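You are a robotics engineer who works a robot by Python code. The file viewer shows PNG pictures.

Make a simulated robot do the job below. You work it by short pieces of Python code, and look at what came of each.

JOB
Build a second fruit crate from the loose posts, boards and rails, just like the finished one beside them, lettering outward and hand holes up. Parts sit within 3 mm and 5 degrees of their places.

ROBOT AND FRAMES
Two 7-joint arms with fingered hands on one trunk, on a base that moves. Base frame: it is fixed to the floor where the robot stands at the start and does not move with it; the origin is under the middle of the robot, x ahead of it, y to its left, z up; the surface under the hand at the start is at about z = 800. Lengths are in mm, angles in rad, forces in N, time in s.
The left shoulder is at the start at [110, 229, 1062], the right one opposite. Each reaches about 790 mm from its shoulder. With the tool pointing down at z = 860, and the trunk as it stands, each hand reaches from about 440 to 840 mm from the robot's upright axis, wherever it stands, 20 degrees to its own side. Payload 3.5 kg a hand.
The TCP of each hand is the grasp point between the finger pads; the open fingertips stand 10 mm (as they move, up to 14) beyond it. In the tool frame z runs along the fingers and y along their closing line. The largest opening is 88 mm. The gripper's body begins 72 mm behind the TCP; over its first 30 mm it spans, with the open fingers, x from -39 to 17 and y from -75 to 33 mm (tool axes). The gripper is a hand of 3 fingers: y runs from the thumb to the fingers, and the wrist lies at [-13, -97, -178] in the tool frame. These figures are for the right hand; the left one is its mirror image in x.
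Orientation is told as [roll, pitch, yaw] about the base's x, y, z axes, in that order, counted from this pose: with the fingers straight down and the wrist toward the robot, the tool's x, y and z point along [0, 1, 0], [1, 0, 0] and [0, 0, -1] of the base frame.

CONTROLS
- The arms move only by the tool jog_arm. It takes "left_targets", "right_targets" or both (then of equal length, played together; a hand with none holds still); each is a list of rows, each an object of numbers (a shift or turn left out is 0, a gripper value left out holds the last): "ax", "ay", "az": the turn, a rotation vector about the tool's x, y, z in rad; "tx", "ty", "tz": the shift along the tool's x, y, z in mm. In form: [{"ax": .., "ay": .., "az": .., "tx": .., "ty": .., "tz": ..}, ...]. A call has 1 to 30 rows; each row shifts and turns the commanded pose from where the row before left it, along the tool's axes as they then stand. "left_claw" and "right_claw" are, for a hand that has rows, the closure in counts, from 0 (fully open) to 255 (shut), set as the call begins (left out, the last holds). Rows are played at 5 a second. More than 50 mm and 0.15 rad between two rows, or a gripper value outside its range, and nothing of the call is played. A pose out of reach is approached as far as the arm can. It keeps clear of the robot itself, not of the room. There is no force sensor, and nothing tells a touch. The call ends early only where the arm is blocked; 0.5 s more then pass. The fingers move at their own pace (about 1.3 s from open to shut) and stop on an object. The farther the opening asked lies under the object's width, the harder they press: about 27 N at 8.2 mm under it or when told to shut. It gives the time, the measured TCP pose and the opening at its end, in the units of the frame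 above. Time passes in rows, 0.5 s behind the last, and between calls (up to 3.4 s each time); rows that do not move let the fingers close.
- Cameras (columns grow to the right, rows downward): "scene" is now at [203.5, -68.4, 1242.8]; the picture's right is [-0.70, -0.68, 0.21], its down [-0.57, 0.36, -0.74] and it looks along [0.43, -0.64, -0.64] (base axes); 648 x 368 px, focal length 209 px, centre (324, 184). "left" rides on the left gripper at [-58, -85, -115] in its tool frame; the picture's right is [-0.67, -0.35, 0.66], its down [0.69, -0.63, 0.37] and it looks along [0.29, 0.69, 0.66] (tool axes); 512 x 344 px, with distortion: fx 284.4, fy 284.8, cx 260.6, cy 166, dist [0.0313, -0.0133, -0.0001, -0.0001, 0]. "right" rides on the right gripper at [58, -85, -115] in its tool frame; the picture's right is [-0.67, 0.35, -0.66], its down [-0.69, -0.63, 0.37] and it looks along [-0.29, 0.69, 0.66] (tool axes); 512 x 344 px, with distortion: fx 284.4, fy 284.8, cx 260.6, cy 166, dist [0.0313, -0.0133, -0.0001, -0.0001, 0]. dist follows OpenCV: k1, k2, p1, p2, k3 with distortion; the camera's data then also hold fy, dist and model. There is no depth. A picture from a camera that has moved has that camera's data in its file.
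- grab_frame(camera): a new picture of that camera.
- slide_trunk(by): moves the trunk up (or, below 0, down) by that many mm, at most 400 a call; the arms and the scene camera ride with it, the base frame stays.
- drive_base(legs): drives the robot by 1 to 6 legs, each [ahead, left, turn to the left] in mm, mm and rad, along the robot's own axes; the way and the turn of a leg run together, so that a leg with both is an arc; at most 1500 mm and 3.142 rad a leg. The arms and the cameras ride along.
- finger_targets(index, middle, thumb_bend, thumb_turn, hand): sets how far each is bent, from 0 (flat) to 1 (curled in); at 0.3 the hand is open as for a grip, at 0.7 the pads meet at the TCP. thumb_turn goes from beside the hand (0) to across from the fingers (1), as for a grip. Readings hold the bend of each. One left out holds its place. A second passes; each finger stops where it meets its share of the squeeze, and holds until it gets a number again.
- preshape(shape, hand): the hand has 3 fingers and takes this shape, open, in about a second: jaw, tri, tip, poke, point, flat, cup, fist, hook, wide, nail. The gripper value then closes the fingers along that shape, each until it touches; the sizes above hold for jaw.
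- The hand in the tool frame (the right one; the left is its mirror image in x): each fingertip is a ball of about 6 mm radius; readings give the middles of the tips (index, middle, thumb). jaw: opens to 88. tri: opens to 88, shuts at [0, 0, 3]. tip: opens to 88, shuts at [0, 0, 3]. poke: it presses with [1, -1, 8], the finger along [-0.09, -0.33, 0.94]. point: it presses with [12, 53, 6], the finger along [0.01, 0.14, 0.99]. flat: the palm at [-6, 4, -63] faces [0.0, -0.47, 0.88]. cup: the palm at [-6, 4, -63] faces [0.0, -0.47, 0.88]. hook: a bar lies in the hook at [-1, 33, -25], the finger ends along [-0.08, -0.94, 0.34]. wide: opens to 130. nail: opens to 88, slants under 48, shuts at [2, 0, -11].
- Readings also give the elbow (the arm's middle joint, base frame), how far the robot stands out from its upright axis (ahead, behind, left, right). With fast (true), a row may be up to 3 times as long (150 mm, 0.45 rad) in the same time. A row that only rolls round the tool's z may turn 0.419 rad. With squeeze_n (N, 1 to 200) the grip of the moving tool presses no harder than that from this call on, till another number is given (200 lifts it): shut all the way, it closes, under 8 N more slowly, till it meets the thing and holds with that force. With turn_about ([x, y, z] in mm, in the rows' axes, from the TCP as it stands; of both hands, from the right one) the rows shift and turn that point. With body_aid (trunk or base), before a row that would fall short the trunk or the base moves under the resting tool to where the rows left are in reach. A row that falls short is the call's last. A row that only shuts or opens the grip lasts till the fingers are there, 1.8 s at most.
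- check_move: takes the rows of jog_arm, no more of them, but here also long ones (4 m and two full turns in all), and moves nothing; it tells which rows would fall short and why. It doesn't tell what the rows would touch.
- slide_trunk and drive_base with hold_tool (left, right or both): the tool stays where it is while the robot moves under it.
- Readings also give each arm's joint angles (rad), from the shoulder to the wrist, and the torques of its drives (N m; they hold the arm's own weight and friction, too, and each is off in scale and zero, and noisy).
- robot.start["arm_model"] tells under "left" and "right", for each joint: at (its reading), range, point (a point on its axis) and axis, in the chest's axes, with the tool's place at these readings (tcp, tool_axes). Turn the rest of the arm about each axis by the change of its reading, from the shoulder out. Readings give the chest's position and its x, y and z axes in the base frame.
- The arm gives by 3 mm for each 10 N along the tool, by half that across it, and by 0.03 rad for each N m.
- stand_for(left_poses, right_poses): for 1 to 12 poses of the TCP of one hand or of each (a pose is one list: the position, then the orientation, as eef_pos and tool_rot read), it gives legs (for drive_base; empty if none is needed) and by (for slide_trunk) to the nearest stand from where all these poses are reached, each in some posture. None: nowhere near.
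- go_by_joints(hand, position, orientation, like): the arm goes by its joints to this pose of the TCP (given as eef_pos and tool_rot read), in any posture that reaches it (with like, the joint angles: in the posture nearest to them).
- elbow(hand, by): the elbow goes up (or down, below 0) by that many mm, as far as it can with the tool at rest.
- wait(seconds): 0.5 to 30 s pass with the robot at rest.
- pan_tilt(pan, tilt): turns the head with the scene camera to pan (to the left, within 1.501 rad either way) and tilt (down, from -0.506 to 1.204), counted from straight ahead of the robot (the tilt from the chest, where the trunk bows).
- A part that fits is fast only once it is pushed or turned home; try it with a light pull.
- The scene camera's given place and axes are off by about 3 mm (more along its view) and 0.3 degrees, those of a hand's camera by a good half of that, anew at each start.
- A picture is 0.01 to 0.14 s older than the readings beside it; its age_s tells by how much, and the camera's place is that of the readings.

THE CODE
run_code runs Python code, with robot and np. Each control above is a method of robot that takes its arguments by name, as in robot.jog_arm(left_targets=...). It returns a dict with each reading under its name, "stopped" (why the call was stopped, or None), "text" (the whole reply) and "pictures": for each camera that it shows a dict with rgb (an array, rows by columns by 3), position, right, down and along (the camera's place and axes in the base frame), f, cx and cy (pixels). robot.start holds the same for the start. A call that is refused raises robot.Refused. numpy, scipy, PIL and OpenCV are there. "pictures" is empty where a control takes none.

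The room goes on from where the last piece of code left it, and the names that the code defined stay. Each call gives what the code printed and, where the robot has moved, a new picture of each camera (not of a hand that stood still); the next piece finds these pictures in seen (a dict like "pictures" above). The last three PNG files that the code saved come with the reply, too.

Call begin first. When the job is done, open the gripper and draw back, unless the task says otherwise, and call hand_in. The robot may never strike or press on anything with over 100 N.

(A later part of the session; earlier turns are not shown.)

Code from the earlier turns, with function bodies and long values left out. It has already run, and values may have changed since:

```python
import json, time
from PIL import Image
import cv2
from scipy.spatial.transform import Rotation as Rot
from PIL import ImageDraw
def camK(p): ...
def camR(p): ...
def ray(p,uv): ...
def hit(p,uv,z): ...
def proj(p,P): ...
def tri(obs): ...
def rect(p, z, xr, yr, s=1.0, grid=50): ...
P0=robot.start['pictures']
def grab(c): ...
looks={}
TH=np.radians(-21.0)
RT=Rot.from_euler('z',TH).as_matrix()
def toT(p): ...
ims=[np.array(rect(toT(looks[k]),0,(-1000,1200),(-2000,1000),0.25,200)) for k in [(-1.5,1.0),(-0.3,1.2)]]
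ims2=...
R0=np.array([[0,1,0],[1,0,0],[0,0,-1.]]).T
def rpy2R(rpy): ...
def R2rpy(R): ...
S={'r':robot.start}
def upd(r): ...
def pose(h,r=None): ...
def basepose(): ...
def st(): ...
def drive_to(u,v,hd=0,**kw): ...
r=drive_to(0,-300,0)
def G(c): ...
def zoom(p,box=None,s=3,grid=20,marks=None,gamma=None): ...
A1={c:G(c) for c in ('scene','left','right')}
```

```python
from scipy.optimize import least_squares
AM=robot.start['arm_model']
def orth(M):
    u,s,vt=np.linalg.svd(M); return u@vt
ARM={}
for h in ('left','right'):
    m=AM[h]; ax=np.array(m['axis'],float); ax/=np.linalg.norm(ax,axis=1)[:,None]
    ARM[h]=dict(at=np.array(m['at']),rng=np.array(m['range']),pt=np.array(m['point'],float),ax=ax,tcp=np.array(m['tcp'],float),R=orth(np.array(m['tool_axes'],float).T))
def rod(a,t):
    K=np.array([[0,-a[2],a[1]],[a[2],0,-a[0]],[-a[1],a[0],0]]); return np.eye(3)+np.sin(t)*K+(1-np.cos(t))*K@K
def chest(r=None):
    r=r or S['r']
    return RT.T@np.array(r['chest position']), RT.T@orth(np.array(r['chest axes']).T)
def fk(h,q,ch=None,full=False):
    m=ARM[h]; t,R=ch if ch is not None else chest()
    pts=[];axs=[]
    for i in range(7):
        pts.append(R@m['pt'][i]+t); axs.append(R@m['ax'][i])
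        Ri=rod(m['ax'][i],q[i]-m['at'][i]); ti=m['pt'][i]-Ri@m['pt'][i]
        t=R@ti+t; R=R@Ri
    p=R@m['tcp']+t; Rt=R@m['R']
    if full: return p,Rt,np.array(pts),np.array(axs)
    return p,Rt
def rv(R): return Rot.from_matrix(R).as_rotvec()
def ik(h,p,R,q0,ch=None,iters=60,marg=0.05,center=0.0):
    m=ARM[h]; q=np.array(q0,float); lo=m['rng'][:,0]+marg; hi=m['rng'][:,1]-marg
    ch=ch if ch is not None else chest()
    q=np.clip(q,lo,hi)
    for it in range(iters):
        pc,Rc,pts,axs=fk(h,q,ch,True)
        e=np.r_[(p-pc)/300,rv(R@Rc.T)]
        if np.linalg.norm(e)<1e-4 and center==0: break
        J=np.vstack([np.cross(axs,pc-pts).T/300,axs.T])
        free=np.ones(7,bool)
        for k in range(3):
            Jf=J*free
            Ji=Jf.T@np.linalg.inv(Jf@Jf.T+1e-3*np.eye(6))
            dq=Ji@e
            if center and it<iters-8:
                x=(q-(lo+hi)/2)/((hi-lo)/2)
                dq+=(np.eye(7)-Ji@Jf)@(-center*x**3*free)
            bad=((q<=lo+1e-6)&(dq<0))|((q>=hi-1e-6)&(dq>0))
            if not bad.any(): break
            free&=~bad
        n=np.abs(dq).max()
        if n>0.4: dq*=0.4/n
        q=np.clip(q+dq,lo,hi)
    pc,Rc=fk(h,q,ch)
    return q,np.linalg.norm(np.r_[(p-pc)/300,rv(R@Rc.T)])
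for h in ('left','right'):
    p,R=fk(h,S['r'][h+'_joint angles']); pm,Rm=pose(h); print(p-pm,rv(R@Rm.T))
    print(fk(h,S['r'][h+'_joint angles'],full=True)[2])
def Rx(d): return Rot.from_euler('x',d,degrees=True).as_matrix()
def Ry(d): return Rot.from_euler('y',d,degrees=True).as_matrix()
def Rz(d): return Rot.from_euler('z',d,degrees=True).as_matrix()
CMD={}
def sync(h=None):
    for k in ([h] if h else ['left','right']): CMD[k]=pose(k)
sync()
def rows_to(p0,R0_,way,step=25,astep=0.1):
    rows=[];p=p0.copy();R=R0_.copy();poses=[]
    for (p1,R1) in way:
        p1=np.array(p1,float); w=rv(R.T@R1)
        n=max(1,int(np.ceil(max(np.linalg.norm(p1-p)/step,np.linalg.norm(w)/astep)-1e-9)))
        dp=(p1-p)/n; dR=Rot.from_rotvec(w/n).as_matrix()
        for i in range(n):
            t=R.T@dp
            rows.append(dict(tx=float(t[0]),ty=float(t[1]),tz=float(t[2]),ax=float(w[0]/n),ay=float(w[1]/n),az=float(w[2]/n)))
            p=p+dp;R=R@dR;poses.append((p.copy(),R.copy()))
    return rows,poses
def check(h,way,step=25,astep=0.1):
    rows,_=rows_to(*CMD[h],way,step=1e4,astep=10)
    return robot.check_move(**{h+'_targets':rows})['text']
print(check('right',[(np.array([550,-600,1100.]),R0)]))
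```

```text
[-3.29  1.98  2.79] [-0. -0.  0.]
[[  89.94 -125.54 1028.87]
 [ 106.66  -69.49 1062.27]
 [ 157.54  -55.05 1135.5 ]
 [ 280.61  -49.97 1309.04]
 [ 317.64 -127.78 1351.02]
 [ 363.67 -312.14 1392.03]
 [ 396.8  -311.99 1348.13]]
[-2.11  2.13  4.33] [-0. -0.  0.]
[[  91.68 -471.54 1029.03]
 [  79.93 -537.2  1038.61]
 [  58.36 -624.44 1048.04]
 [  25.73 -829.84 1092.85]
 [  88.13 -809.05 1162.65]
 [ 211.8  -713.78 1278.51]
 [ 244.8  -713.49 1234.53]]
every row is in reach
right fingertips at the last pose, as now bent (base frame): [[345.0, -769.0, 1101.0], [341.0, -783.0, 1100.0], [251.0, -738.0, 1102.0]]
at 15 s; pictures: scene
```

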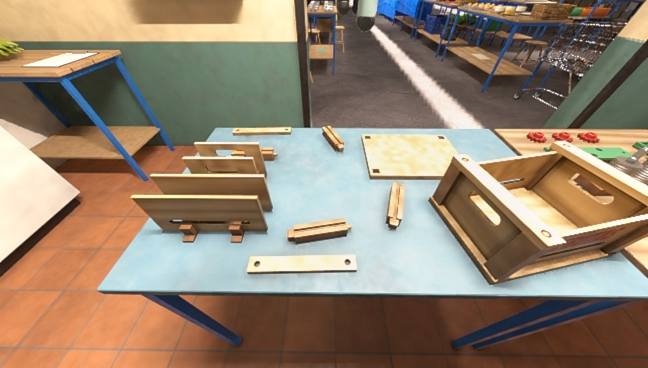

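```python
LOG=[]
def move(h,way,step=30,astep=0.12,claw=None,quiet=False,**kw):
    if isinstance(way,tuple): way=[way]
    rows,poses=rows_to(*CMD[h],way,step,astep)
    i=0
    while i<len(rows):
        n=min(30,len(rows)-i)
        a={h+'_targets':rows[i:i+n]}
        if claw is not None and i==0: a[h+'_claw']=int(claw)
        r=upd(robot.jog_arm(**a,**kw))
        i+=n
        CMD[h]=poses[i-1]
        p,R=pose(h)
        e=p-CMD[h][0]; ea=rv(R@CMD[h][1].T)
        LOG.append((h,CMD[h],r))
        if r.get('stopped') or 'short' in r['text']:
            print(r['text'][:600]); sync(h); return False
    if not quiet: print(h,'at',p,'err',e,'aerr',np.degrees(ea),'open',r[h+'_opening'])
    return True
def gj(h,p,R,like=None):
    kw={} if like is None else {'like':[float(x) for x in like]}
    r=upd(robot.go_by_joints(hand=h,position=[float(x) for x in RT@np.array(p,float)],orientation=[float(x) for x in R2rpy(RT@R)],**kw))
    sync(h)
    print(h,'gj at',CMD[h][0],'err',CMD[h][0]-p,np.degrees(rv(CMD[h][1]@R.T)),'q',np.array(r[h+'_joint angles']))
    return r
PICS=[]
def snap(c,tag=''):
    p=G(c); p['cam']=c; p['tag']=tag; p['read']=S['r']
    if c!='scene': p['tool']=pose(c)
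    p['id']=len(PICS); PICS.append(p); return p
upd(robot.slide_trunk(by=60)); 
drive_to(60,-400,0); sync(); st()
move('right',(np.array([620,-620,1060.]),R0))
p=snap('right','base')
st()
```

```text
left [ 526.33 -424.9  1270.3 ] rpy [0.   0.17 0.37] open 87.7 q [ 2.67  0.71 -1.57  1.37  2.47 -1.87  1.8 ] elb [ 321.09 -153.64 1373.2 ]
right [ 374.14 -801.67 1157.1 ] rpy [0.06 0.06 0.26] open 87.7 q [-0.86  1.56  1.83  2.15  2.49 -1.93  1.14] elb [  71.92 -929.89 1170.2 ]
base (array([  56.67, -398.78]), np.float64(0.010519142918809232)) out [530.0, 252.0, 305.0, 605.0] trunk [-184.0, 270.0] chest [  91.14 -400.11 1104.7 ] t 18.3
right at [ 620.14 -618.22 1061.3 ] err [0.14 1.78 1.3 ] aerr [0.06 0.06 0.26] open 87.7
left [ 526.33 -424.9  1270.3 ] rpy [0.   0.17 0.37] open 87.7 q [ 2.67  0.71 -1.57  1.37  2.47 -1.87  1.8 ] elb [ 323.96 -152.75 1375.  ]
right [ 620.14 -618.22 1061.3 ] rpy [0.06 0.06 0.26] open 87.7 q [-0.9   2.48  1.33  1.73  1.89 -1.24  1.31] elb [ 304.47 -822.2  1258.7 ]
base (array([  56.57, -398.5 ]), np.float64(0.010519142918809232)) out [622.0, 251.0, 305.0, 503.0] trunk [-184.0, 270.0] chest [  91.01 -399.2  1106.3 ] t 21.6
at 22 s; pictures: scene, right, left
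```

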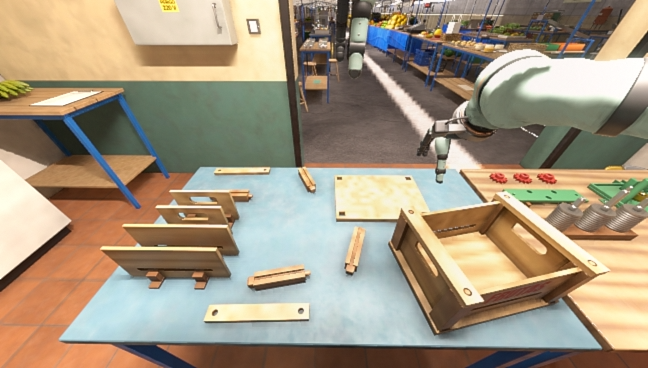

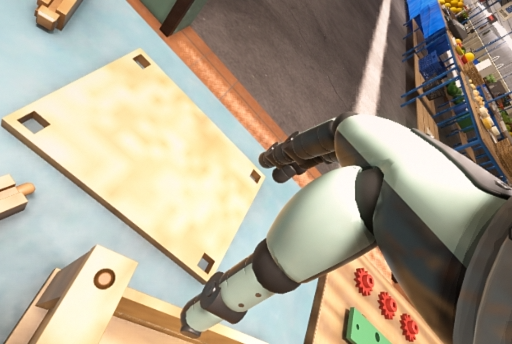

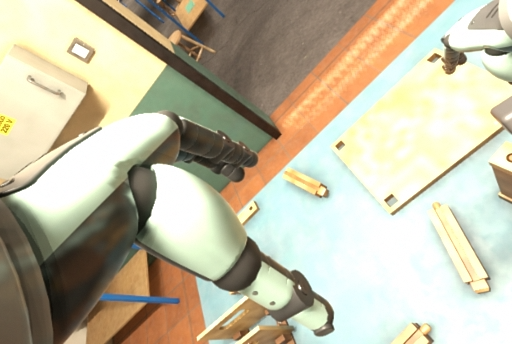

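```python
CAMT={}
for h in ('left','right'):
    p=toT(robot.start['pictures'][h]); tp,tR=pose(h,robot.start)
    CAMT[h]=(tR.T@(p['position']-tp), tR.T@camR(p)); print(h,CAMT[h][0]); print(np.array2string(CAMT[h][1].T,precision=4))
FREE={'right':(150,140),'left':(370,140)}
def viewp(h,target,R,dist,pix=None):
    pix=pix or FREE[h]
    d=np.array([(pix[0]-260.6)/284.4,(pix[1]-166)/284.8,1]); d/=np.linalg.norm(d)
    return np.array(target,float)-R@(CAMT[h][0]+CAMT[h][1]@d*dist)
def ori(yaw=0,pitch=0,roll=0):
    # pitch>0: fingers lean back toward the wrist side ; roll about heading axis
    return Rz(yaw)@Ry(pitch)@Rx(roll)@R0
move('left',(np.array([480,-50,1150.]),R0))
st()
B0=np.array([795,-595,810.])
for R in [ori(0,15),ori(40,15),ori(-35,15),ori(70,10),ori(0,0,20)]:
    p=viewp('right',B0,R,400); print(p, check('right',[(p,R)])[:200])
```

```text
left [ -58.18  -83.72 -115.17]
[[-0.6696 -0.3494  0.6554]
 [ 0.6861 -0.6289  0.3657]
 [ 0.2844  0.6946  0.6608]]
right [  57.77  -85.29 -114.8 ]
[[-0.6675  0.3489 -0.6578]
 [-0.687  -0.6293  0.3633]
 [-0.2872  0.6944  0.6598]]
left at [ 479.64  -49.61 1150.9 ] err [-0.36  0.39  0.9 ] aerr [ 0.    0.17 -0.2 ] open 87.7
left [ 479.64  -49.61 1150.9 ] rpy [ 0.    0.17 -0.2 ] open 87.7 q [ 2.33  1.95 -1.54  2.13  2.24 -1.7   1.2 ] elb [ 163.98  117.79 1221.2 ]
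right [ 620.87 -616.77 1061.7 ] rpy [-0.06  0.06  0.26] open 87.7 q [-0.9   2.48  1.33  1.72  1.89 -1.24  1.31] elb [ 304.85 -820.12 1257.1 ]
base (array([  56.57, -398.5 ]), np.float64(0.010519142918809232)) out [622.0, 251.0, 591.0, 500.0] trunk [-184.0, 270.0] chest [  91.96 -397.23 1106.6 ] t 25.5
[ 711.42 -665.81 1052.89] right hand would fall short: row 1 (row 1: joint 2 at its end (1 is at the shoulder); short by 68.0 mm and 0.175 rad; another posture of the arm reaches the last pose; with body_aid the robot looks fo
[ 776.49 -702.96 1052.89] right hand would fall short: row 1 (row 1: joint 1, 2 at its end (1 is at the shoulder); short by 129.0 mm and 0.541 rad; no clear posture reaches the last pose from here; it does with the base 100.0 
[ 685.93 -605.06 1052.89] right hand would fall short: row 1 (row 1: joint 2 at its end (1 is at the shoulder); short by 53.0 mm and 0.524 rad; another posture of the arm reaches the last pose; with body_aid the robot looks fo
[ 825.82 -717.35 1044.69] right hand would fall short: row 1 (row 1: joint 1, 2 at its end (1 is at the shoulder); short by 170.0 mm and 0.908 rad; no clear posture reaches the last pose from here; it does with the base 200.0 
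[ 651.41 -734.38  985.92] every row is in reach
right fingertips at the last pose, as now bent (base frame): [[393.0, -931.0, 988.0], [390.0, -943.0, 982.0], [299.0, -900.0, 987.0]]
at 26 s; pictures: scene, left
```

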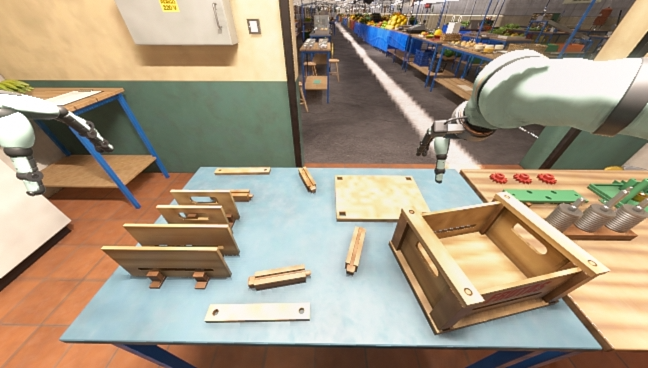

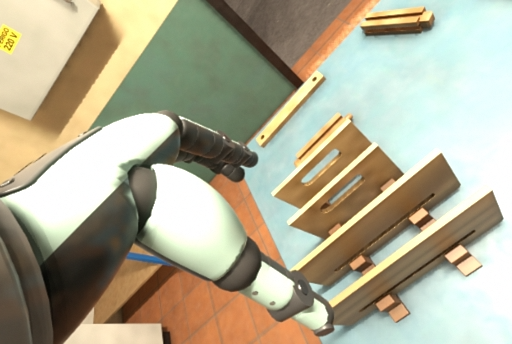

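```python
rng=np.random.default_rng(0)
def margin(h,q):
    r=ARM[h]['rng']; return np.minimum(q-r[:,0],r[:,1]-q)
def iks(h,p,R,n=30,ch=None,center=0.15):
    out=[]
    r=ARM[h]['rng']
    for i in range(n):
        q,e=ik(h,p,R,rng.uniform(r[:,0],r[:,1]),ch,iters=70,center=center)
        if e<2e-3 and not any(np.abs(q-o).max()<0.25 for o in out): out.append(q)
    out.sort(key=lambda q:-margin(h,q).min())
    return out
def show_iks(h,p,R,n=30,ch=None,k=8):
    o=iks(h,np.array(p,float),R,n,ch)
    for q in o[:k]:
        pts=fk(h,q,ch,True)[2]; print('  ',q,'m%.2f'%margin(h,q).min(),'elb',pts[3].round(),'wr',pts[5].round())
    return o
t0=time.time()
for p,R in [((620,-620,1060),R0),((750,-600,900),R0),((750,-600,900),ori(0,-30)),((750,-600,900),ori(90,0))]:
    print(p); show_iks('right',p,R)
print('left'); show_iks('left',(600,-100,950),R0)
print(time.time()-t0)
```

```text
(620, -620, 1060)
   [ 1.59  1.3  -0.97  1.89  1.8  -1.72  1.51] m0.62 elb [ 351. -852. 1169.] wr [ 523. -633. 1238.]
   [ 1.81  1.36 -1.28  1.9   1.8  -1.53  1.47] m0.61 elb [ 338. -851. 1207.] wr [ 523. -633. 1238.]
   [ 2.03  1.38 -1.56  1.9  -2.12  1.38 -2.48] m0.52 elb [ 329. -844. 1239.] wr [ 523. -633. 1238.]
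   [ 2.47 -0.35  2.15  1.89 -0.93 -1.45 -0.66] m0.05 elb [ 340. -412. 1229.] wr [ 523. -633. 1238.]
   [ 1.6  -0.35  0.99  1.89  1.32  2.48  1.44] m0.05 elb [ 396. -465. 1042.] wr [ 523. -633. 1238.]
   [ 2.47 -0.35  2.15  1.89  1.37  1.45  1.65] m0.05 elb [ 340. -412. 1228.] wr [ 523. -633. 1238.]
   [-0.73  2.52  1.08  1.72 -1.79  1.09 -2.47] m0.05 elb [ 298. -806. 1279.] wr [ 523. -633. 1238.]
   [-0.72  2.52  1.07  1.73  1.94 -1.09  1.26] m0.05 elb [ 298. -806. 1279.] wr [ 523. -633. 1238.]
(750, -600, 900)
   [ 1.45  0.89 -1.14  1.3   1.38 -1.26  1.18] m1.21 elb [ 416. -775. 1087.] wr [ 653. -613. 1078.]
   [ 1.31  0.81 -0.86  1.29  1.28 -1.43  1.13] m1.21 elb [ 413. -768. 1047.] wr [ 653. -613. 1078.]
   [ 1.2   0.69 -0.59  1.29  1.17 -1.58  1.06] m1.09 elb [ 410. -750. 1009.] wr [ 653. -613. 1078.]
   [ 1.1   0.47 -0.23  1.28  0.96 -1.75  0.92] m0.87 elb [ 406. -706.  965.] wr [ 653. -613. 1078.]
   [ 1.09  0.28  0.04  1.28  0.75 -1.83  0.76] m0.68 elb [ 403. -660.  945.] wr [ 653. -613. 1078.]
   [ 1.84  0.92 -1.85  1.3  -2.    0.85 -2.37] m0.63 elb [ 423. -754. 1175.] wr [ 653. -613. 1078.]
   [ 1.42 -0.27  1.1   1.3   2.01  1.6   2.19] m0.13 elb [ 400. -503.  996.] wr [ 653. -613. 1078.]
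   [ 1.64 -0.32  1.49  1.3  -0.46 -1.42 -0.23] m0.08 elb [ 403. -476. 1041.] wr [ 653. -613. 1078.]
(750, -600, 900)
   [ 0.85  0.65 -0.45  1.64  0.44 -1.17  1.11] m0.88 elb [ 350. -770.  928.] wr [ 577. -613. 1006.]
   [ 0.98  0.84 -0.73  1.65  0.48 -1.13  1.38] m0.87 elb [ 363. -803.  979.] wr [ 577. -613. 1006.]
   [ 0.78  0.43 -0.2   1.63  0.39 -1.2   0.83] m0.83 elb [ 338. -722.  888.] wr [ 577. -613. 1006.]
   [ 0.94 -0.31  0.64  1.64  2.67  1.15  2.38] m0.09 elb [ 330. -521.  892.] wr [ 577. -613. 1006.]
   [ 2.07 -0.35  2.43  1.65  0.08 -0.91 -1.56] m0.05 elb [ 386. -435. 1127.] wr [ 577. -613. 1005.]
(750, -600, 900)
left
   [ 1.08  1.4  -0.74  2.01  1.52 -1.47  1.33] m0.51 elb [ 293.  107. 1102.] wr [ 503.  -87. 1128.]
   [ 1.35  1.5  -1.11  2.02  1.5  -1.28  1.35] m0.50 elb [ 291.  105. 1148.] wr [ 503.  -87. 1128.]
   [ 1.62  1.53 -1.44  2.02 -2.29  1.15 -2.41] m0.49 elb [ 291.   99. 1180.] wr [ 503.  -87. 1128.]
   [ 1.07 -0.15  0.73  2.01  1.72  2.61  1.48] m0.25 elb [ 371. -231.  917.] wr [ 503.  -87. 1128.]
   [ 1.18 -0.24  0.88  2.01  0.49 -2.48  0.24] m0.16 elb [ 376. -263.  939.] wr [ 503.  -87. 1128.]
   [-0.71  2.46  0.69  1.87  1.58 -0.67  1.29] m0.10 elb [ 284.   37. 1266.] wr [ 503.  -87. 1128.]
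   [ 1.35 -0.34  1.11  2.02  0.2  -2.29 -0.07] m0.06 elb [ 381. -299.  976.] wr [ 503.  -87. 1128.]
   [ 2.07 -0.35  2.01  2.02 -0.5  -1.61 -0.86] m0.05 elb [ 387. -350. 1139.] wr [ 503.  -87. 1128.]
10.730591297149658
at 26 s; pictures: none, as the robot has not moved
```

```python
def simj(h,q1,n=11):
    q0=np.array(S['r'][h+'_joint angles'])
    for s in np.linspace(0,1,n):
        p,R,pts,_=fk(h,q0+(q1-q0)*s,None,True); print('  tcp',p.round(),'elb',pts[3].round(),'wr',pts[5].round())
move('right',(np.array([560,-680,1180.]),R0)); st()
q,e=ik('right',np.array([560,-680,1180.]),R0,[1.81,1.36,-1.28,1.9,1.8,-1.53,1.47]); print(q,e)
simj('right',q)
```

```text
right at [ 559.5  -678.46 1182.9 ] err [-0.5   1.54  2.9 ] aerr [0.06 0.06 0.26] open 87.7
left [ 479.69  -50.02 1151.  ] rpy [ 0.    0.17 -0.2 ] open 87.7 q [ 2.33  1.94 -1.53  2.12  2.25 -1.71  1.2 ] elb [ 170.52  119.44 1214.5 ]
right [ 559.5  -678.46 1182.9 ] rpy [0.06 0.06 0.26] open 87.7 q [-0.62  2.27  1.37  1.7   2.25 -1.61  1.2 ] elb [ 239.8  -856.88 1268.2 ]
base (array([  56.57, -398.5 ]), np.float64(0.010519142918809232)) out [561.0, 251.0, 591.0, 535.0] trunk [-184.0, 270.0] chest [  91.92 -397.67 1104.5 ] t 27.6
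[ 2.04  1.58 -1.2   1.87  2.19 -1.8   1.36] 1.4742073182924802e-05
  tcp [ 556. -677. 1187.] elb [ 242. -855. 1271.] wr [ 459. -690. 1364.]
  tcp [ 545. -722. 1205.] elb [ 214. -866. 1274.] wr [ 438. -720. 1377.]
  tcp [ 533. -762. 1214.] elb [ 190. -879. 1267.] wr [ 421. -753. 1383.]
  tcp [ 524. -792. 1213.] elb [ 175. -892. 1253.] wr [ 409. -783. 1380.]
  tcp [ 520. -810. 1204.] elb [ 171. -904. 1235.] wr [ 405. -806. 1371.]
  tcp [ 524. -813. 1191.] elb [ 177. -912. 1217.] wr [ 409. -818. 1359.]
  tcp [ 533. -801. 1178.] elb [ 193. -915. 1203.] wr [ 421. -817. 1347.]
  tcp [ 544. -777. 1170.] elb [ 215. -913. 1198.] wr [ 437. -801. 1341.]
  tcp [ 554. -745. 1167.] elb [ 239. -906. 1202.] wr [ 452. -772. 1341.]
  tcp [ 559. -711. 1171.] elb [ 260. -893. 1217.] wr [ 462. -735. 1347.]
  tcp [ 560. -680. 1180.] elb [ 275. -876. 1242.] wr [ 463. -693. 1358.]
at 28 s; pictures: scene, right
```

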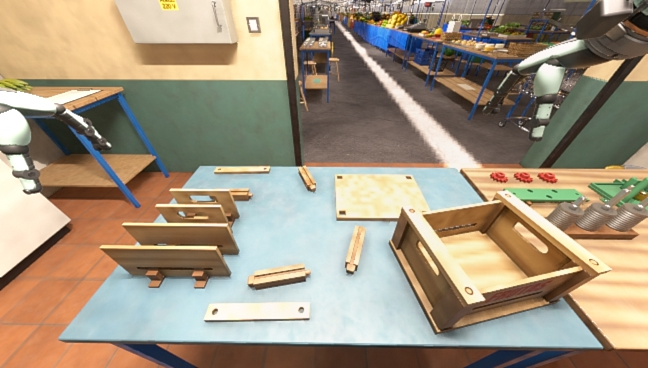

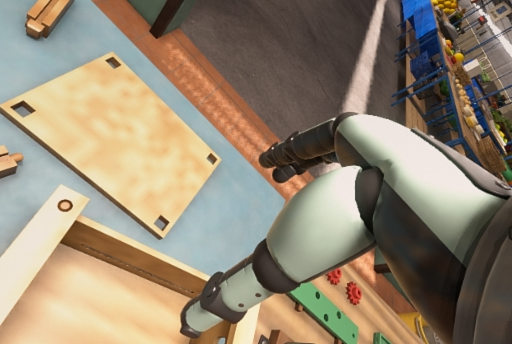

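```python
snap('right','base')
gj('right',np.array([560,-680,1180.]),R0,like=q)
drive_to(110,-450,0); sync(); st()
for R in [ori(0,15),ori(40,15),ori(-35,15),ori(70,10),ori(0,0,20)]:
    p=viewp('right',B0,R,430); print(p, check('right',[(p,R)])[:200])
```

```text
right gj at [ 559.59 -679.81 1180.1 ] err [-0.41  0.19  0.1 ] [ 0.17 -0.06  0.2 ] q [ 2.    1.57 -1.13  1.87  2.2  -1.84  1.38]
left [ 536.02 -105.52 1152.3 ] rpy [-0.06  0.17 -0.89] open 87.7 q [ 2.33  1.94 -1.53  2.12  2.25 -1.71  1.2 ] elb [ 226.28   65.44 1219.1 ]
right [ 609.7  -736.95 1180.1 ] rpy [ 0.11  0.06 -0.54] open 87.7 q [ 2.    1.57 -1.13  1.87  2.2  -1.84  1.38] elb [ 323.74 -934.34 1238.2 ]
base (array([ 112.87, -454.76]), np.float64(-0.006480857081190783)) out [561.0, 260.0, 591.0, 550.0] trunk [-184.0, 270.0] chest [ 142.52 -451.09 1105.6 ] t 33.6
[ 701.21 -666.78 1081.08] every row is in reach
right fingertips at the last pose, as now bent (base frame): [[462.0, -886.0, 1066.0], [457.0, -900.0, 1065.0], [371.0, -857.0, 1093.0]]
[ 769.29 -710.28 1081.08] every row is in reach
right fingertips at the last pose, as now bent (base frame): [[507.0, -919.0, 1067.0], [512.0, -932.0, 1065.0], [418.0, -955.0, 1093.0]]
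[ 676.99 -600.   1081.08] every row is in reach
right fingertips at the last pose, as now bent (base frame): [[448.0, -839.0, 1067.0], [437.0, -848.0, 1065.0], [390.0, -763.0, 1093.0]]
[ 822.42 -729.56 1071.88] right hand would fall short: row 1 (row 1: the arm is stretched; short by 38.0 mm and 0.192 rad; no clear posture reaches the last pose from here; it does with the base 100.0 mm ahead and 0.0 to the l
[ 634.24 -743.71 1008.69] every row is in reach
right fingertips at the last pose, as now bent (base frame): [[374.0, -935.0, 1008.0], [370.0, -947.0, 1003.0], [280.0, -904.0, 1007.0]]
at 34 s; pictures: scene, right, left
```

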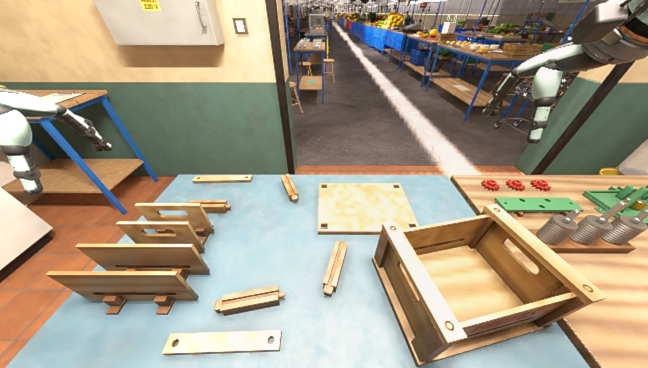

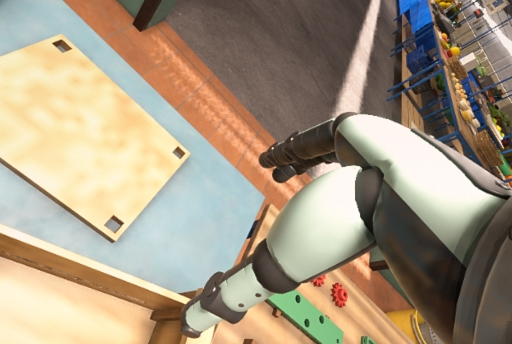

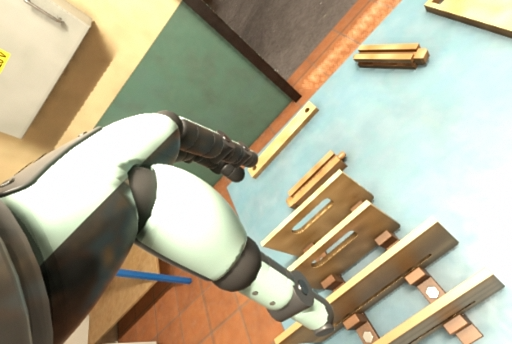

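```python
def sheet(ps,cols=3,s=1,name='a.png'):
    ims=[]
    for p in ps:
        im=Image.fromarray(p['rgb']) if isinstance(p,dict) else p
        if s!=1: im=im.resize((int(im.size[0]*s),int(im.size[1]*s)),Image.BICUBIC)
        im=im.copy()
        if isinstance(p,dict): ImageDraw.Draw(im).text((3,3),str(p.get('id')),fill=(255,0,255))
        ims.append(im)
    w=max(i.size[0] for i in ims);hh=max(i.size[1] for i in ims)
    o=Image.new('RGB',(w*min(cols,len(ims)),hh*((len(ims)+cols-1)//cols)))
    for i,im in enumerate(ims): o.paste(im,((i%cols)*w,(i//cols)*hh))
    o.save(name)
def settle(t=0.5): return upd(robot.wait(seconds=t))
n0=len(PICS)
for R,d in [(ori(0,15),430),(ori(40,15),430),(ori(55,0),400),(ori(20,-10),400),(ori(-35,15),430),(ori(-60,15),430)]:
    p=viewp('right',B0,R,d); p[2]=max(p[2],1010)
    c=check('right',[(p,R)])
    if 'every row' not in c: print('skip',p,c[:150]); continue
    move('right',(p,R)); settle(); snap('right','base')
sheet(PICS[n0:])
```

```text
right at [ 702.27 -665.32 1079.7 ] err [ 1.07  1.47 -1.38] aerr [-0.06  0.36 -0.01] open 87.7
right at [ 770.57 -710.97 1081.7 ] err [ 1.28 -0.69  0.62] aerr [0.01 0.33 0.42] open 87.7
right at [ 770.26 -752.87 1023.2 ] err [-0.38  0.37  0.21] aerr [-0.01  0.08  0.15] open 87.7
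right at [ 651.54 -722.07 1009.2 ] err [-0.04  0.48 -0.8 ] aerr [ 0.13 -0.04  0.16] open 87.7
right at [ 677.22 -598.67 1081.4 ] err [0.23 1.34 0.32] aerr [-0.07 -0.01  0.09] open 87.7
right at [ 685.82 -548.78 1081.1 ] err [-0.12  0.89  0.02] aerr [-0.28 -0.29  0.07] open 87.7
at 48 s; pictures: scene, right, a.png
```

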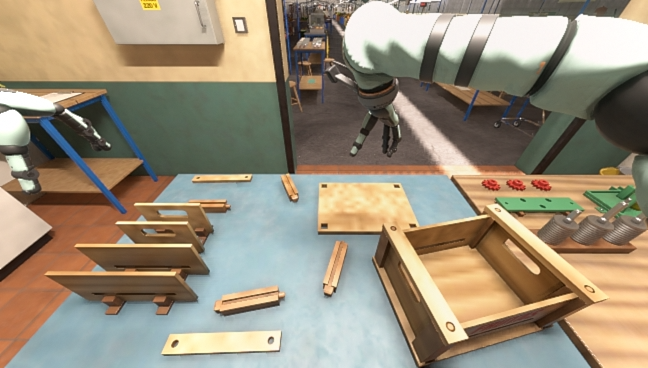

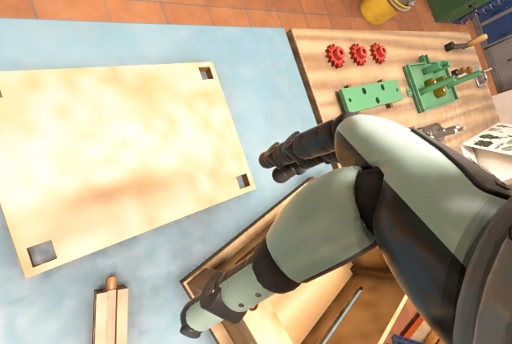

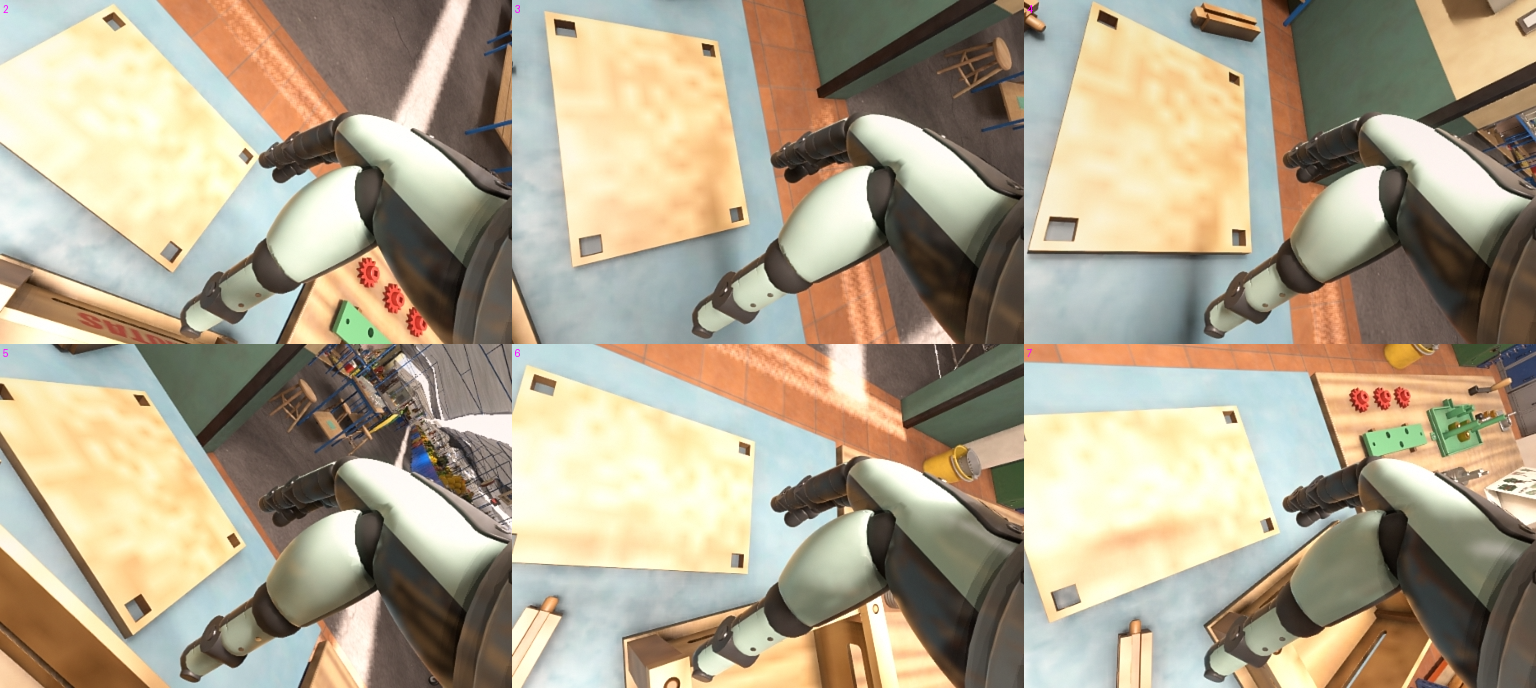

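```python
from scipy.ndimage import map_coordinates, gaussian_filter1d
for p in PICS:
    tp,tR=p['tool']; print(tR.T@(p['position']-tp), np.degrees(rv(CAMT['right'][1].T@tR.T@camR(p))))
# finger masks (open jaw)
MR=np.zeros((344,512),np.uint8)
cv2.fillPoly(MR,[np.array([(254,158),(268,140),(290,128),(338,110),(375,110),(430,128),(512,185),(512,344),(440,344),(378,256),(300,294),(270,302),(240,326),(190,343),(176,334),(178,305),(208,270),(250,248),(268,222),(290,190),(272,187)],np.int32)],1)
ML=np.zeros((344,512),np.uint8); ML[:,8:]=MR[:,::-1][:,:-8]; ML[:,:8]=ML[:,8:9]
MASK={'right':cv2.dilate(MR,np.ones((5,5),np.uint8)),'left':cv2.dilate(ML,np.ones((7,7),np.uint8))}
CAL={'right':np.zeros(6),'left':np.zeros(6),'scene':np.zeros(6)}  # shift(mm), turn(deg) in camera axes
def corr(p,c=None,d=None):
    c=CAL[p['cam']] if c is None else c
    if d is not None: c=c+d
    R=p['_R'] if '_R' in p else p.setdefault('_R',camR(p))
    return p['position']+R@c[:3], R@Rot.from_rotvec(np.radians(c[3:])).as_matrix()
def cp(p,d=None):
    o,R=corr(p,None,d); q=dict(p); q.pop('_R',None); q['position']=o; q['right'],q['down'],q['along']=R.T; return q
def projc(p,o,R,P):
    c=(P-o)@R; z=np.maximum(c[:,2],1); x=c[:,0]/z; y=c[:,1]/z
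    d=p.get('dist',np.zeros(5)); r2=np.minimum(x*x+y*y,2.5); k=1+d[0]*r2+d[1]*r2*r2
    xd=x*k+2*d[2]*x*y+d[3]*(r2+2*x*x); yd=y*k+d[2]*(r2+2*y*y)+2*d[3]*x*y
    return np.c_[p['f']*xd+p['cx'],p.get('fy',p['f'])*yd+p['cy']]
def boxedges(lo,hi):
    E=[]
    for a in range(3):
        b,c=(a+1)%3,(a+2)%3
        for i in (lo,hi):
            for j in (lo,hi):
                P=np.zeros((2,3)); P[:,b]=i[b];P[:,c]=j[c];P[0,a]=lo[a];P[1,a]=hi[a];E.append(P)
    return E
def loop(pts):
    pts=np.array(pts,float); return [np.array([pts[i],pts[(i+1)%len(pts)]]) for i in range(len(pts))]
def occluded(o,P,solids,eps=0.35):
    occ=np.zeros(len(P),bool)
    for (t,R,boxes) in solids:
        ol=(o-t)@R; D=(P-t)@R-ol; D=np.where(np.abs(D)<1e-9,1e-9,D)
        for lo,hi in boxes:
            a=(np.array(lo)+eps-ol)/D; b=(np.array(hi)-eps-ol)/D
            t0=np.minimum(a,b).max(1); t1=np.maximum(a,b).min(1)
            occ|=(t0<t1)&(t0<1)&(t1>0)
    return occ
def samples(p,o,R,E,solids,sp=4,mask=None,end=1.5):
    a=projc(p,o,R,E[:,0]); b=projc(p,o,R,E[:,1]); L=np.linalg.norm(a-b,axis=1)
    front=(((E[:,0]-o)@R)[:,2]>15)&(((E[:,1]-o)@R)[:,2]>15)
    idx=[];ts=[]
    for i,l in enumerate(L):
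        if not front[i] or l<1.0: continue
        l=min(l,900)
        if l<2*end+2: t=np.array([0.5])
        else:
            n=max(1,int(round((l-2*end)/sp))); t=(end+(np.arange(n)+0.5)*(l-2*end)/n)/l
        idx+=[i]*len(t); ts+=list(t)
    idx=np.array(idx,int);ts=np.array(ts)
    if len(idx)==0: return idx,ts,np.zeros((0,2)),np.zeros((0,2))
    P=E[idx,0]+(E[idx,1]-E[idx,0])*ts[:,None]
    uv=projc(p,o,R,P); d=E[idx,1]-E[idx,0]; d/=np.linalg.norm(d,axis=1)[:,None]
    tg=projc(p,o,R,P+d*0.2)-uv; tg/=np.linalg.norm(tg,axis=1)[:,None]+1e-12
    H,W=p['rgb'].shape[:2]
    ok=(uv[:,0]>3)&(uv[:,0]<W-4)&(uv[:,1]>3)&(uv[:,1]<H-4)&~occluded(o,P,solids)
    m=p.get('mask',MASK.get(p['cam'])) if mask is None else mask
    if m is not None:
        ok&=m[np.clip(uv[:,1].round().astype(int),0,H-1),np.clip(uv[:,0].round().astype(int),0,W-1)]==0
    return idx[ok],ts[ok],uv[ok],tg[ok]
def search(p,uv,tg,Rr,thr=5):
    if '_f' not in p: p['_f']=[p['rgb'][...,c].astype(np.float32) for c in range(3)]
    n=np.c_[-tg[:,1],tg[:,0]]
    s=np.arange(-Rr-1.5,Rr+1.51,0.25); w=np.array([-1.2,0,1.2])
    X=uv[:,None,None,:]+n[:,None,None,:]*s[None,:,None,None]+tg[:,None,None,:]*w[None,None,:,None]
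    g=0
    for c in range(3):
        pr=map_coordinates(p['_f'][c],[X[...,1],X[...,0]],order=1,mode='nearest').mean(2)
        g=g+(gaussian_filter1d(pr,2.0,axis=1,order=1,mode='nearest')*4)**2
    g=np.sqrt(g/3)
    pk=np.zeros_like(g,bool); pk[:,1:-1]=(g[:,1:-1]>=g[:,:-2])&(g[:,1:-1]>g[:,2:]); pk&=(np.abs(s)<=Rr)[None]&(g>thr)
    sc=np.where(pk,np.sqrt(g)*np.exp(-0.5*(s/(0.7*Rr))**2)[None],0)
    j=np.clip(sc.argmax(1),1,len(s)-2); i=np.arange(len(j)); ok=sc[i,j]>0
    a,b,c=g[i,j-1],g[i,j],g[i,j+1]; off=np.clip(0.5*(a-c)/(a-2*b+c-1e-9),-1,1)
    return uv+n*(s[j]+off*0.25)[:,None],n,ok,b
def fit(model,par,free,pics,radii=(6,4,2.5,1.5,1.5),cal=(),jit=(0.25,0.06),prior=None,others=(),sp=4,thr=5,verbose=True,sig=0.35):
    # model(par,p)-> (E[n,2,3], solids); par: dict
    par=dict(par); names=list(free); prior=dict(prior or {}); par0=dict(par)
    x=np.r_[[par[k] for k in names],np.concatenate([CAL[c] for c in cal]) if cal else [],np.zeros(6*len(pics) if jit else 0)].astype(float)
    nn=len(names); nc=6*len(cal)
    def unpack(x):
        q=dict(par); q.update(zip(names,x[:nn]))
        C=dict(CAL); C.update({c:x[nn+6*i:nn+6*i+6] for i,c in enumerate(cal)})
        cams=[corr(p,C[p['cam']],x[nn+nc+6*i:nn+nc+6*i+6] if jit else None) for i,p in enumerate(pics)]
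        return q,C,cams
    for Rr in radii:
        q,C,cams=unpack(x); M=[]
        for p,(o,R) in zip(pics,cams):
            E,sol=model(q,p)
            idx,ts,uv,tg=samples(p,o,R,E,list(sol)+list(others),sp)
            if len(idx)==0: M.append(None); continue
            m,n,ok,g=search(p,uv,tg,Rr,thr)
            M.append((idx[ok],ts[ok],m[ok],n[ok],np.clip(g[ok]/20,0.3,1)))
        def res(x):
            q,C,cams=unpack(x); out=[]; E=None
            for p,(o,R),m in zip(pics,cams,M):
                if m is None: continue
                if E is None or getattr(model,'perpic',False): E,_=model(q,p)
                idx,ts,mm,n,w=m
                P=E[idx,0]+(E[idx,1]-E[idx,0])*ts[:,None]
                out.append(((projc(p,o,R,P)-mm)*n).sum(1)*w)
            return np.concatenate(out)
        def pri(x):
            o=[(x[i]-par0[k])/prior.get(k,1e3) for i,k in enumerate(names)]
            if cal: o=np.r_[o,x[nn:nn+nc]/np.tile([2,2,2,.25,.25,.25],len(cal))]
            if jit: o=np.r_[o,x[nn+nc:]/np.tile([jit[0]]*3+[jit[1]]*3,len(pics))]
            return np.array(o,float)
        for it in range(4):
            r0=res(x)
            if it in (0,2):
                J=np.array([(res(x+np.eye(len(x))[i]*0.01)-r0)/0.01 for i in range(len(x))]).T
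                p0=pri(x); Jp=np.array([(pri(x+np.eye(len(x))[i])-p0) for i in range(len(x))]).T
            k=max(0.4,Rr*0.25); w=1/(1+(r0/k)**2)/(sig*2)**2
            Hs=J.T@(J*w[:,None])+Jp.T@Jp
            x=x-np.linalg.solve(Hs,J.T@(w*r0)+Jp.T@pri(x))
    r0=res(x); q,C,cams=unpack(x); sd=np.sqrt(np.diag(np.linalg.inv(Hs)))
    for c in cal: CAL[c]=C[c].copy()
    if jit:
        for i,p in enumerate(pics): p['jit']=x[nn+nc+6*i:nn+nc+6*i+6]
    if verbose:
        print('n',len(r0),'med|r| %.2f'%np.median(np.abs(r0)),'inl %.2f'%(np.abs(r0)<0.6).mean(),' '.join('%s=%.2f(%.2f)'%(k,q[k],sd[i]) for i,k in enumerate(names)))
        for i,c in enumerate(cal): print(c,CAL[c],'sd',sd[nn+6*i:nn+6*i+6])
    return q
def overlay(p,model,par,s=3,pad=20,others=(),box=None,usejit=True,gamma=None,nomask=False):
    o,R=corr(p,None,p.get('jit') if usejit else None); E,sol=model(par,p)
    idx,ts,uv,tg=samples(p,o,R,E,list(sol)+list(others),sp=2.0,end=0.3,mask=np.zeros(p['rgb'].shape[:2],np.uint8) if nomask else None)
    H,W=p['rgb'].shape[:2]
    if box is None:
        box=(0,0,W,H) if len(uv)==0 else (max(0,uv[:,0].min()-pad),max(0,uv[:,1].min()-pad),min(W,uv[:,0].max()+pad),min(H,uv[:,1].max()+pad))
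    box=[int(b) for b in box]
    if s>20: s=s/max(box[2]-box[0],box[3]-box[1])
    im=zoom(p,box,s,gamma=gamma); d=ImageDraw.Draw(im)
    for u,v in uv:
        a,b=(u-box[0]+.5)*s,(v-box[1]+.5)*s; d.rectangle([a-.5,b-.5,a+.5,b+.5],fill=(0,160,255))
    return im
def place(E,t,R): return np.array(E)@R.T+t
def m_base(q,p=None):
    a,b,h,ha,hb,hw,T=q['bu']/2,q['bv']/2,q['hole']/2,q['hu']/2,q['hv']/2,q['hole']/2,q['T']
    E=boxedges((-a,-b,-T),(a,b,0))
    for su in (-1,1):
        for sv in (-1,1):
            E+=loop([(su*ha+i*h,sv*hb+j*h,0) for i,j in ((-1,-1),(1,-1),(1,1),(-1,1))])
    t=np.array([q['x'],q['y'],q['z']]); R=Rz(q['yaw'])@Ry(q.get('ry',0))@Rx(q.get('rx',0))
    return place(E,t,R),[(t,R,[((-a,-b,-T),(a,b,0))])]
print(tri([(PICS[3],(52,29)),(PICS[4],(83,19)),(PICS[0],(34,123))]))
print(tri([(PICS[3],(196,50)),(PICS[4],(211,78)),(PICS[0],(142,61))]))
print(tri([(PICS[3],(225,215)),(PICS[4],(215,238)),(PICS[0],(255,177))]))
print(tri([(PICS[3],(79,245)),(PICS[4],(37,229)),(PICS[0],(206,263))]))
print(tri([(PICS[3],(33,12)),(PICS[4],(68,2)),(PICS[0],(2,119))]))
print(tri([(PICS[3],(237,225)),(PICS[4],(227,253)),(PICS[0],(264,178))]))
```

```text
[  56.89  -85.13 -116.46] [ 0.02 -0.04  0.06]
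[  57.38  -84.68 -114.76] [ 0.09 -0.16  0.09]
[  57.87  -84.54 -115.71] [ 0.11 -0.18  0.12]
[  56.76  -83.56 -115.61] [ 0.1  -0.16  0.24]
[  56.16  -81.85 -115.06] [-0.06 -0.02  0.16]
[  57.79  -84.77 -114.09] [ 0.11 -0.12  0.12]
[  58.4   -83.56 -112.61] [ 0.18 -0.03  0.17]
[  58.77  -84.2  -114.76] [ 0.14 -0.24  0.07]
(array([ 701.06, -450.81,  816.52]), [[-0.1, -0.9], [-1.4, 0.7], [1.0, -0.8]])
(array([ 887.3 , -451.27,  817.92]), [[0.4, -0.6], [-1.2, 0.5], [0.7, -0.5]])
(array([ 887.78, -717.83,  815.12]), [[-0.7, -0.4], [-0.9, 1.2], [0.5, -1.1]])
(array([ 701.27, -716.16,  815.62]), [[-0.5, -0.2], [-1.0, 0.9], [0.2, -0.9]])
(array([ 683.69, -430.78,  813.5 ]), [[-0.7, -0.6], [-0.6, 0.7], [0.7, -0.9]])
(array([ 906.77, -736.73,  812.31]), [[-0.6, -0.6], [-1.5, 1.6], [0.8, -1.3]])
at 48 s; pictures: none, as the robot has not moved
```

```python
BP=dict(x=794.5,y=-584,z=814,yaw=0,bu=224,bv=304,hu=187,hv=266,hole=20,T=15,rx=0,ry=0)
ps=PICS[:8]
t0=time.time()
BP=fit(m_base,BP,['x','y','z','yaw','bu','bv','hu','hv','hole','T'],ps,cal=['right'],jit=(0.7,0.1))
print(time.time()-t0)
for p in ps:
    tp,tR=p['tool']; print(p['id'],p['jit'], 'reading-based cam offset', camR(p).T@(tp+tR@np.array([58,-85,-115.])-p['position']))
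sheet([overlay(p,m_base,BP,s=700) for p in (PICS[0],PICS[4])],2)
```

```text
n 2125 med|r| 0.07 inl 0.97 x=794.98(0.59) y=-581.49(0.59) z=813.87(1.61) yaw=-0.12(0.19) bu=224.48(0.90) bv=305.00(1.20) hu=186.59(0.76) hv=267.06(1.05) hole=21.04(0.14) T=17.02(0.20)
right [-0.12 -0.75  0.08 -0.02  0.01 -0.05] sd [1.17 0.83 1.5  0.12 0.08 0.14]
2.641568183898926
0 [-0.63 -0.48  0.84  0.06 -0.1   0.01] reading-based cam offset [-1.66 -0.32  0.74]
1 [ 0.38 -0.04  0.1   0.01  0.06 -0.04] reading-based cam offset [-0.37 -0.31 -0.56]
2 [ 0.57 -0.07  0.32 -0.01  0.07  0.01] reading-based cam offset [-0.71  0.46  0.11]
3 [-0.53 -0.48  0.36  0.05 -0.02  0.04] reading-based cam offset [-1.73  0.28 -0.95]
4 [-0.68  0.27 -0.23 -0.04 -0.1  -0.04] reading-based cam offset [-2.37  0.75 -2.67]
5 [ 0.24  0.38  0.08 -0.03  0.04  0.01] reading-based cam offset [ 0.37 -0.33 -0.82]
6 [ 0.63  0.12 -1.43 -0.   -0.01  0.02] reading-based cam offset [ 1.34  0.3  -2.46]
7 [ 0.01  0.23 -0.03 -0.04  0.06 -0.01] reading-based cam offset [ 0.39  0.94 -0.5 ]
at 48 s; pictures: a.png
```

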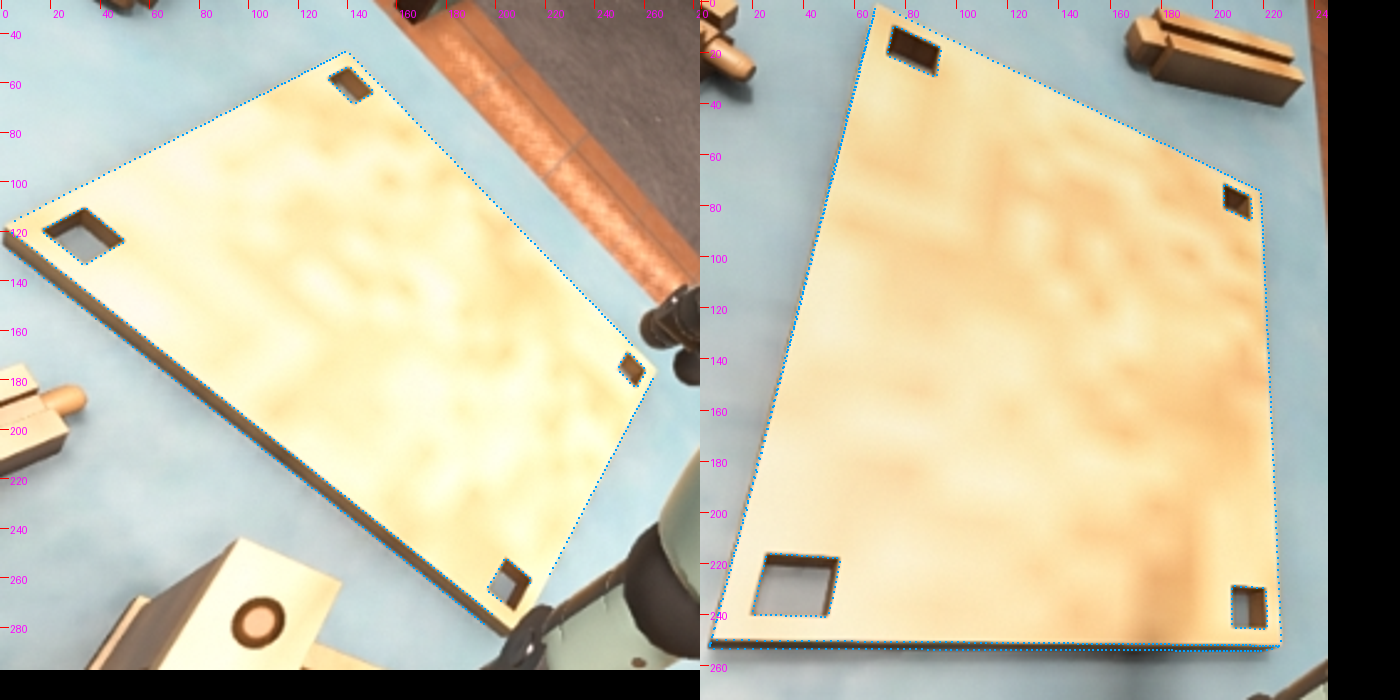

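```python
n0=len(PICS)
T1=np.array([575,-485,815.])
for R,d in [(ori(-30,15),290),(ori(20,15),290),(ori(70,15),290)]:
    p=viewp('right',T1,R,d,(170,130)); print(p)
    p[2]=max(p[2],990) if p[1]<-530 else p[2]
    c=check('right',[(p,R)])
    if 'every row' not in c: print('skip',p,c[:150]); continue
    move('right',(p,R)); settle(); snap('right','post1')
sheet(PICS[n0:],2,1.5)
```

```text
[ 488.57 -505.7   947.29]
right at [ 489.85 -505.96  946.8 ] err [ 1.28 -0.26 -0.49] aerr [-0.06  0.11  0.27] open 87.7
[ 535.3  -564.51  947.29]
right at [ 535.73 -565.47  989.  ] err [ 0.43 -0.96 -1.  ] aerr [-0.04  0.12  0.14] open 87.7
[ 610.39 -566.52  947.29]
right at [ 609.99 -566.1   989.6 ] err [-0.41  0.42 -0.4 ] aerr [0.23 0.15 0.39] open 87.7
at 56 s; pictures: scene, right, a.png
```

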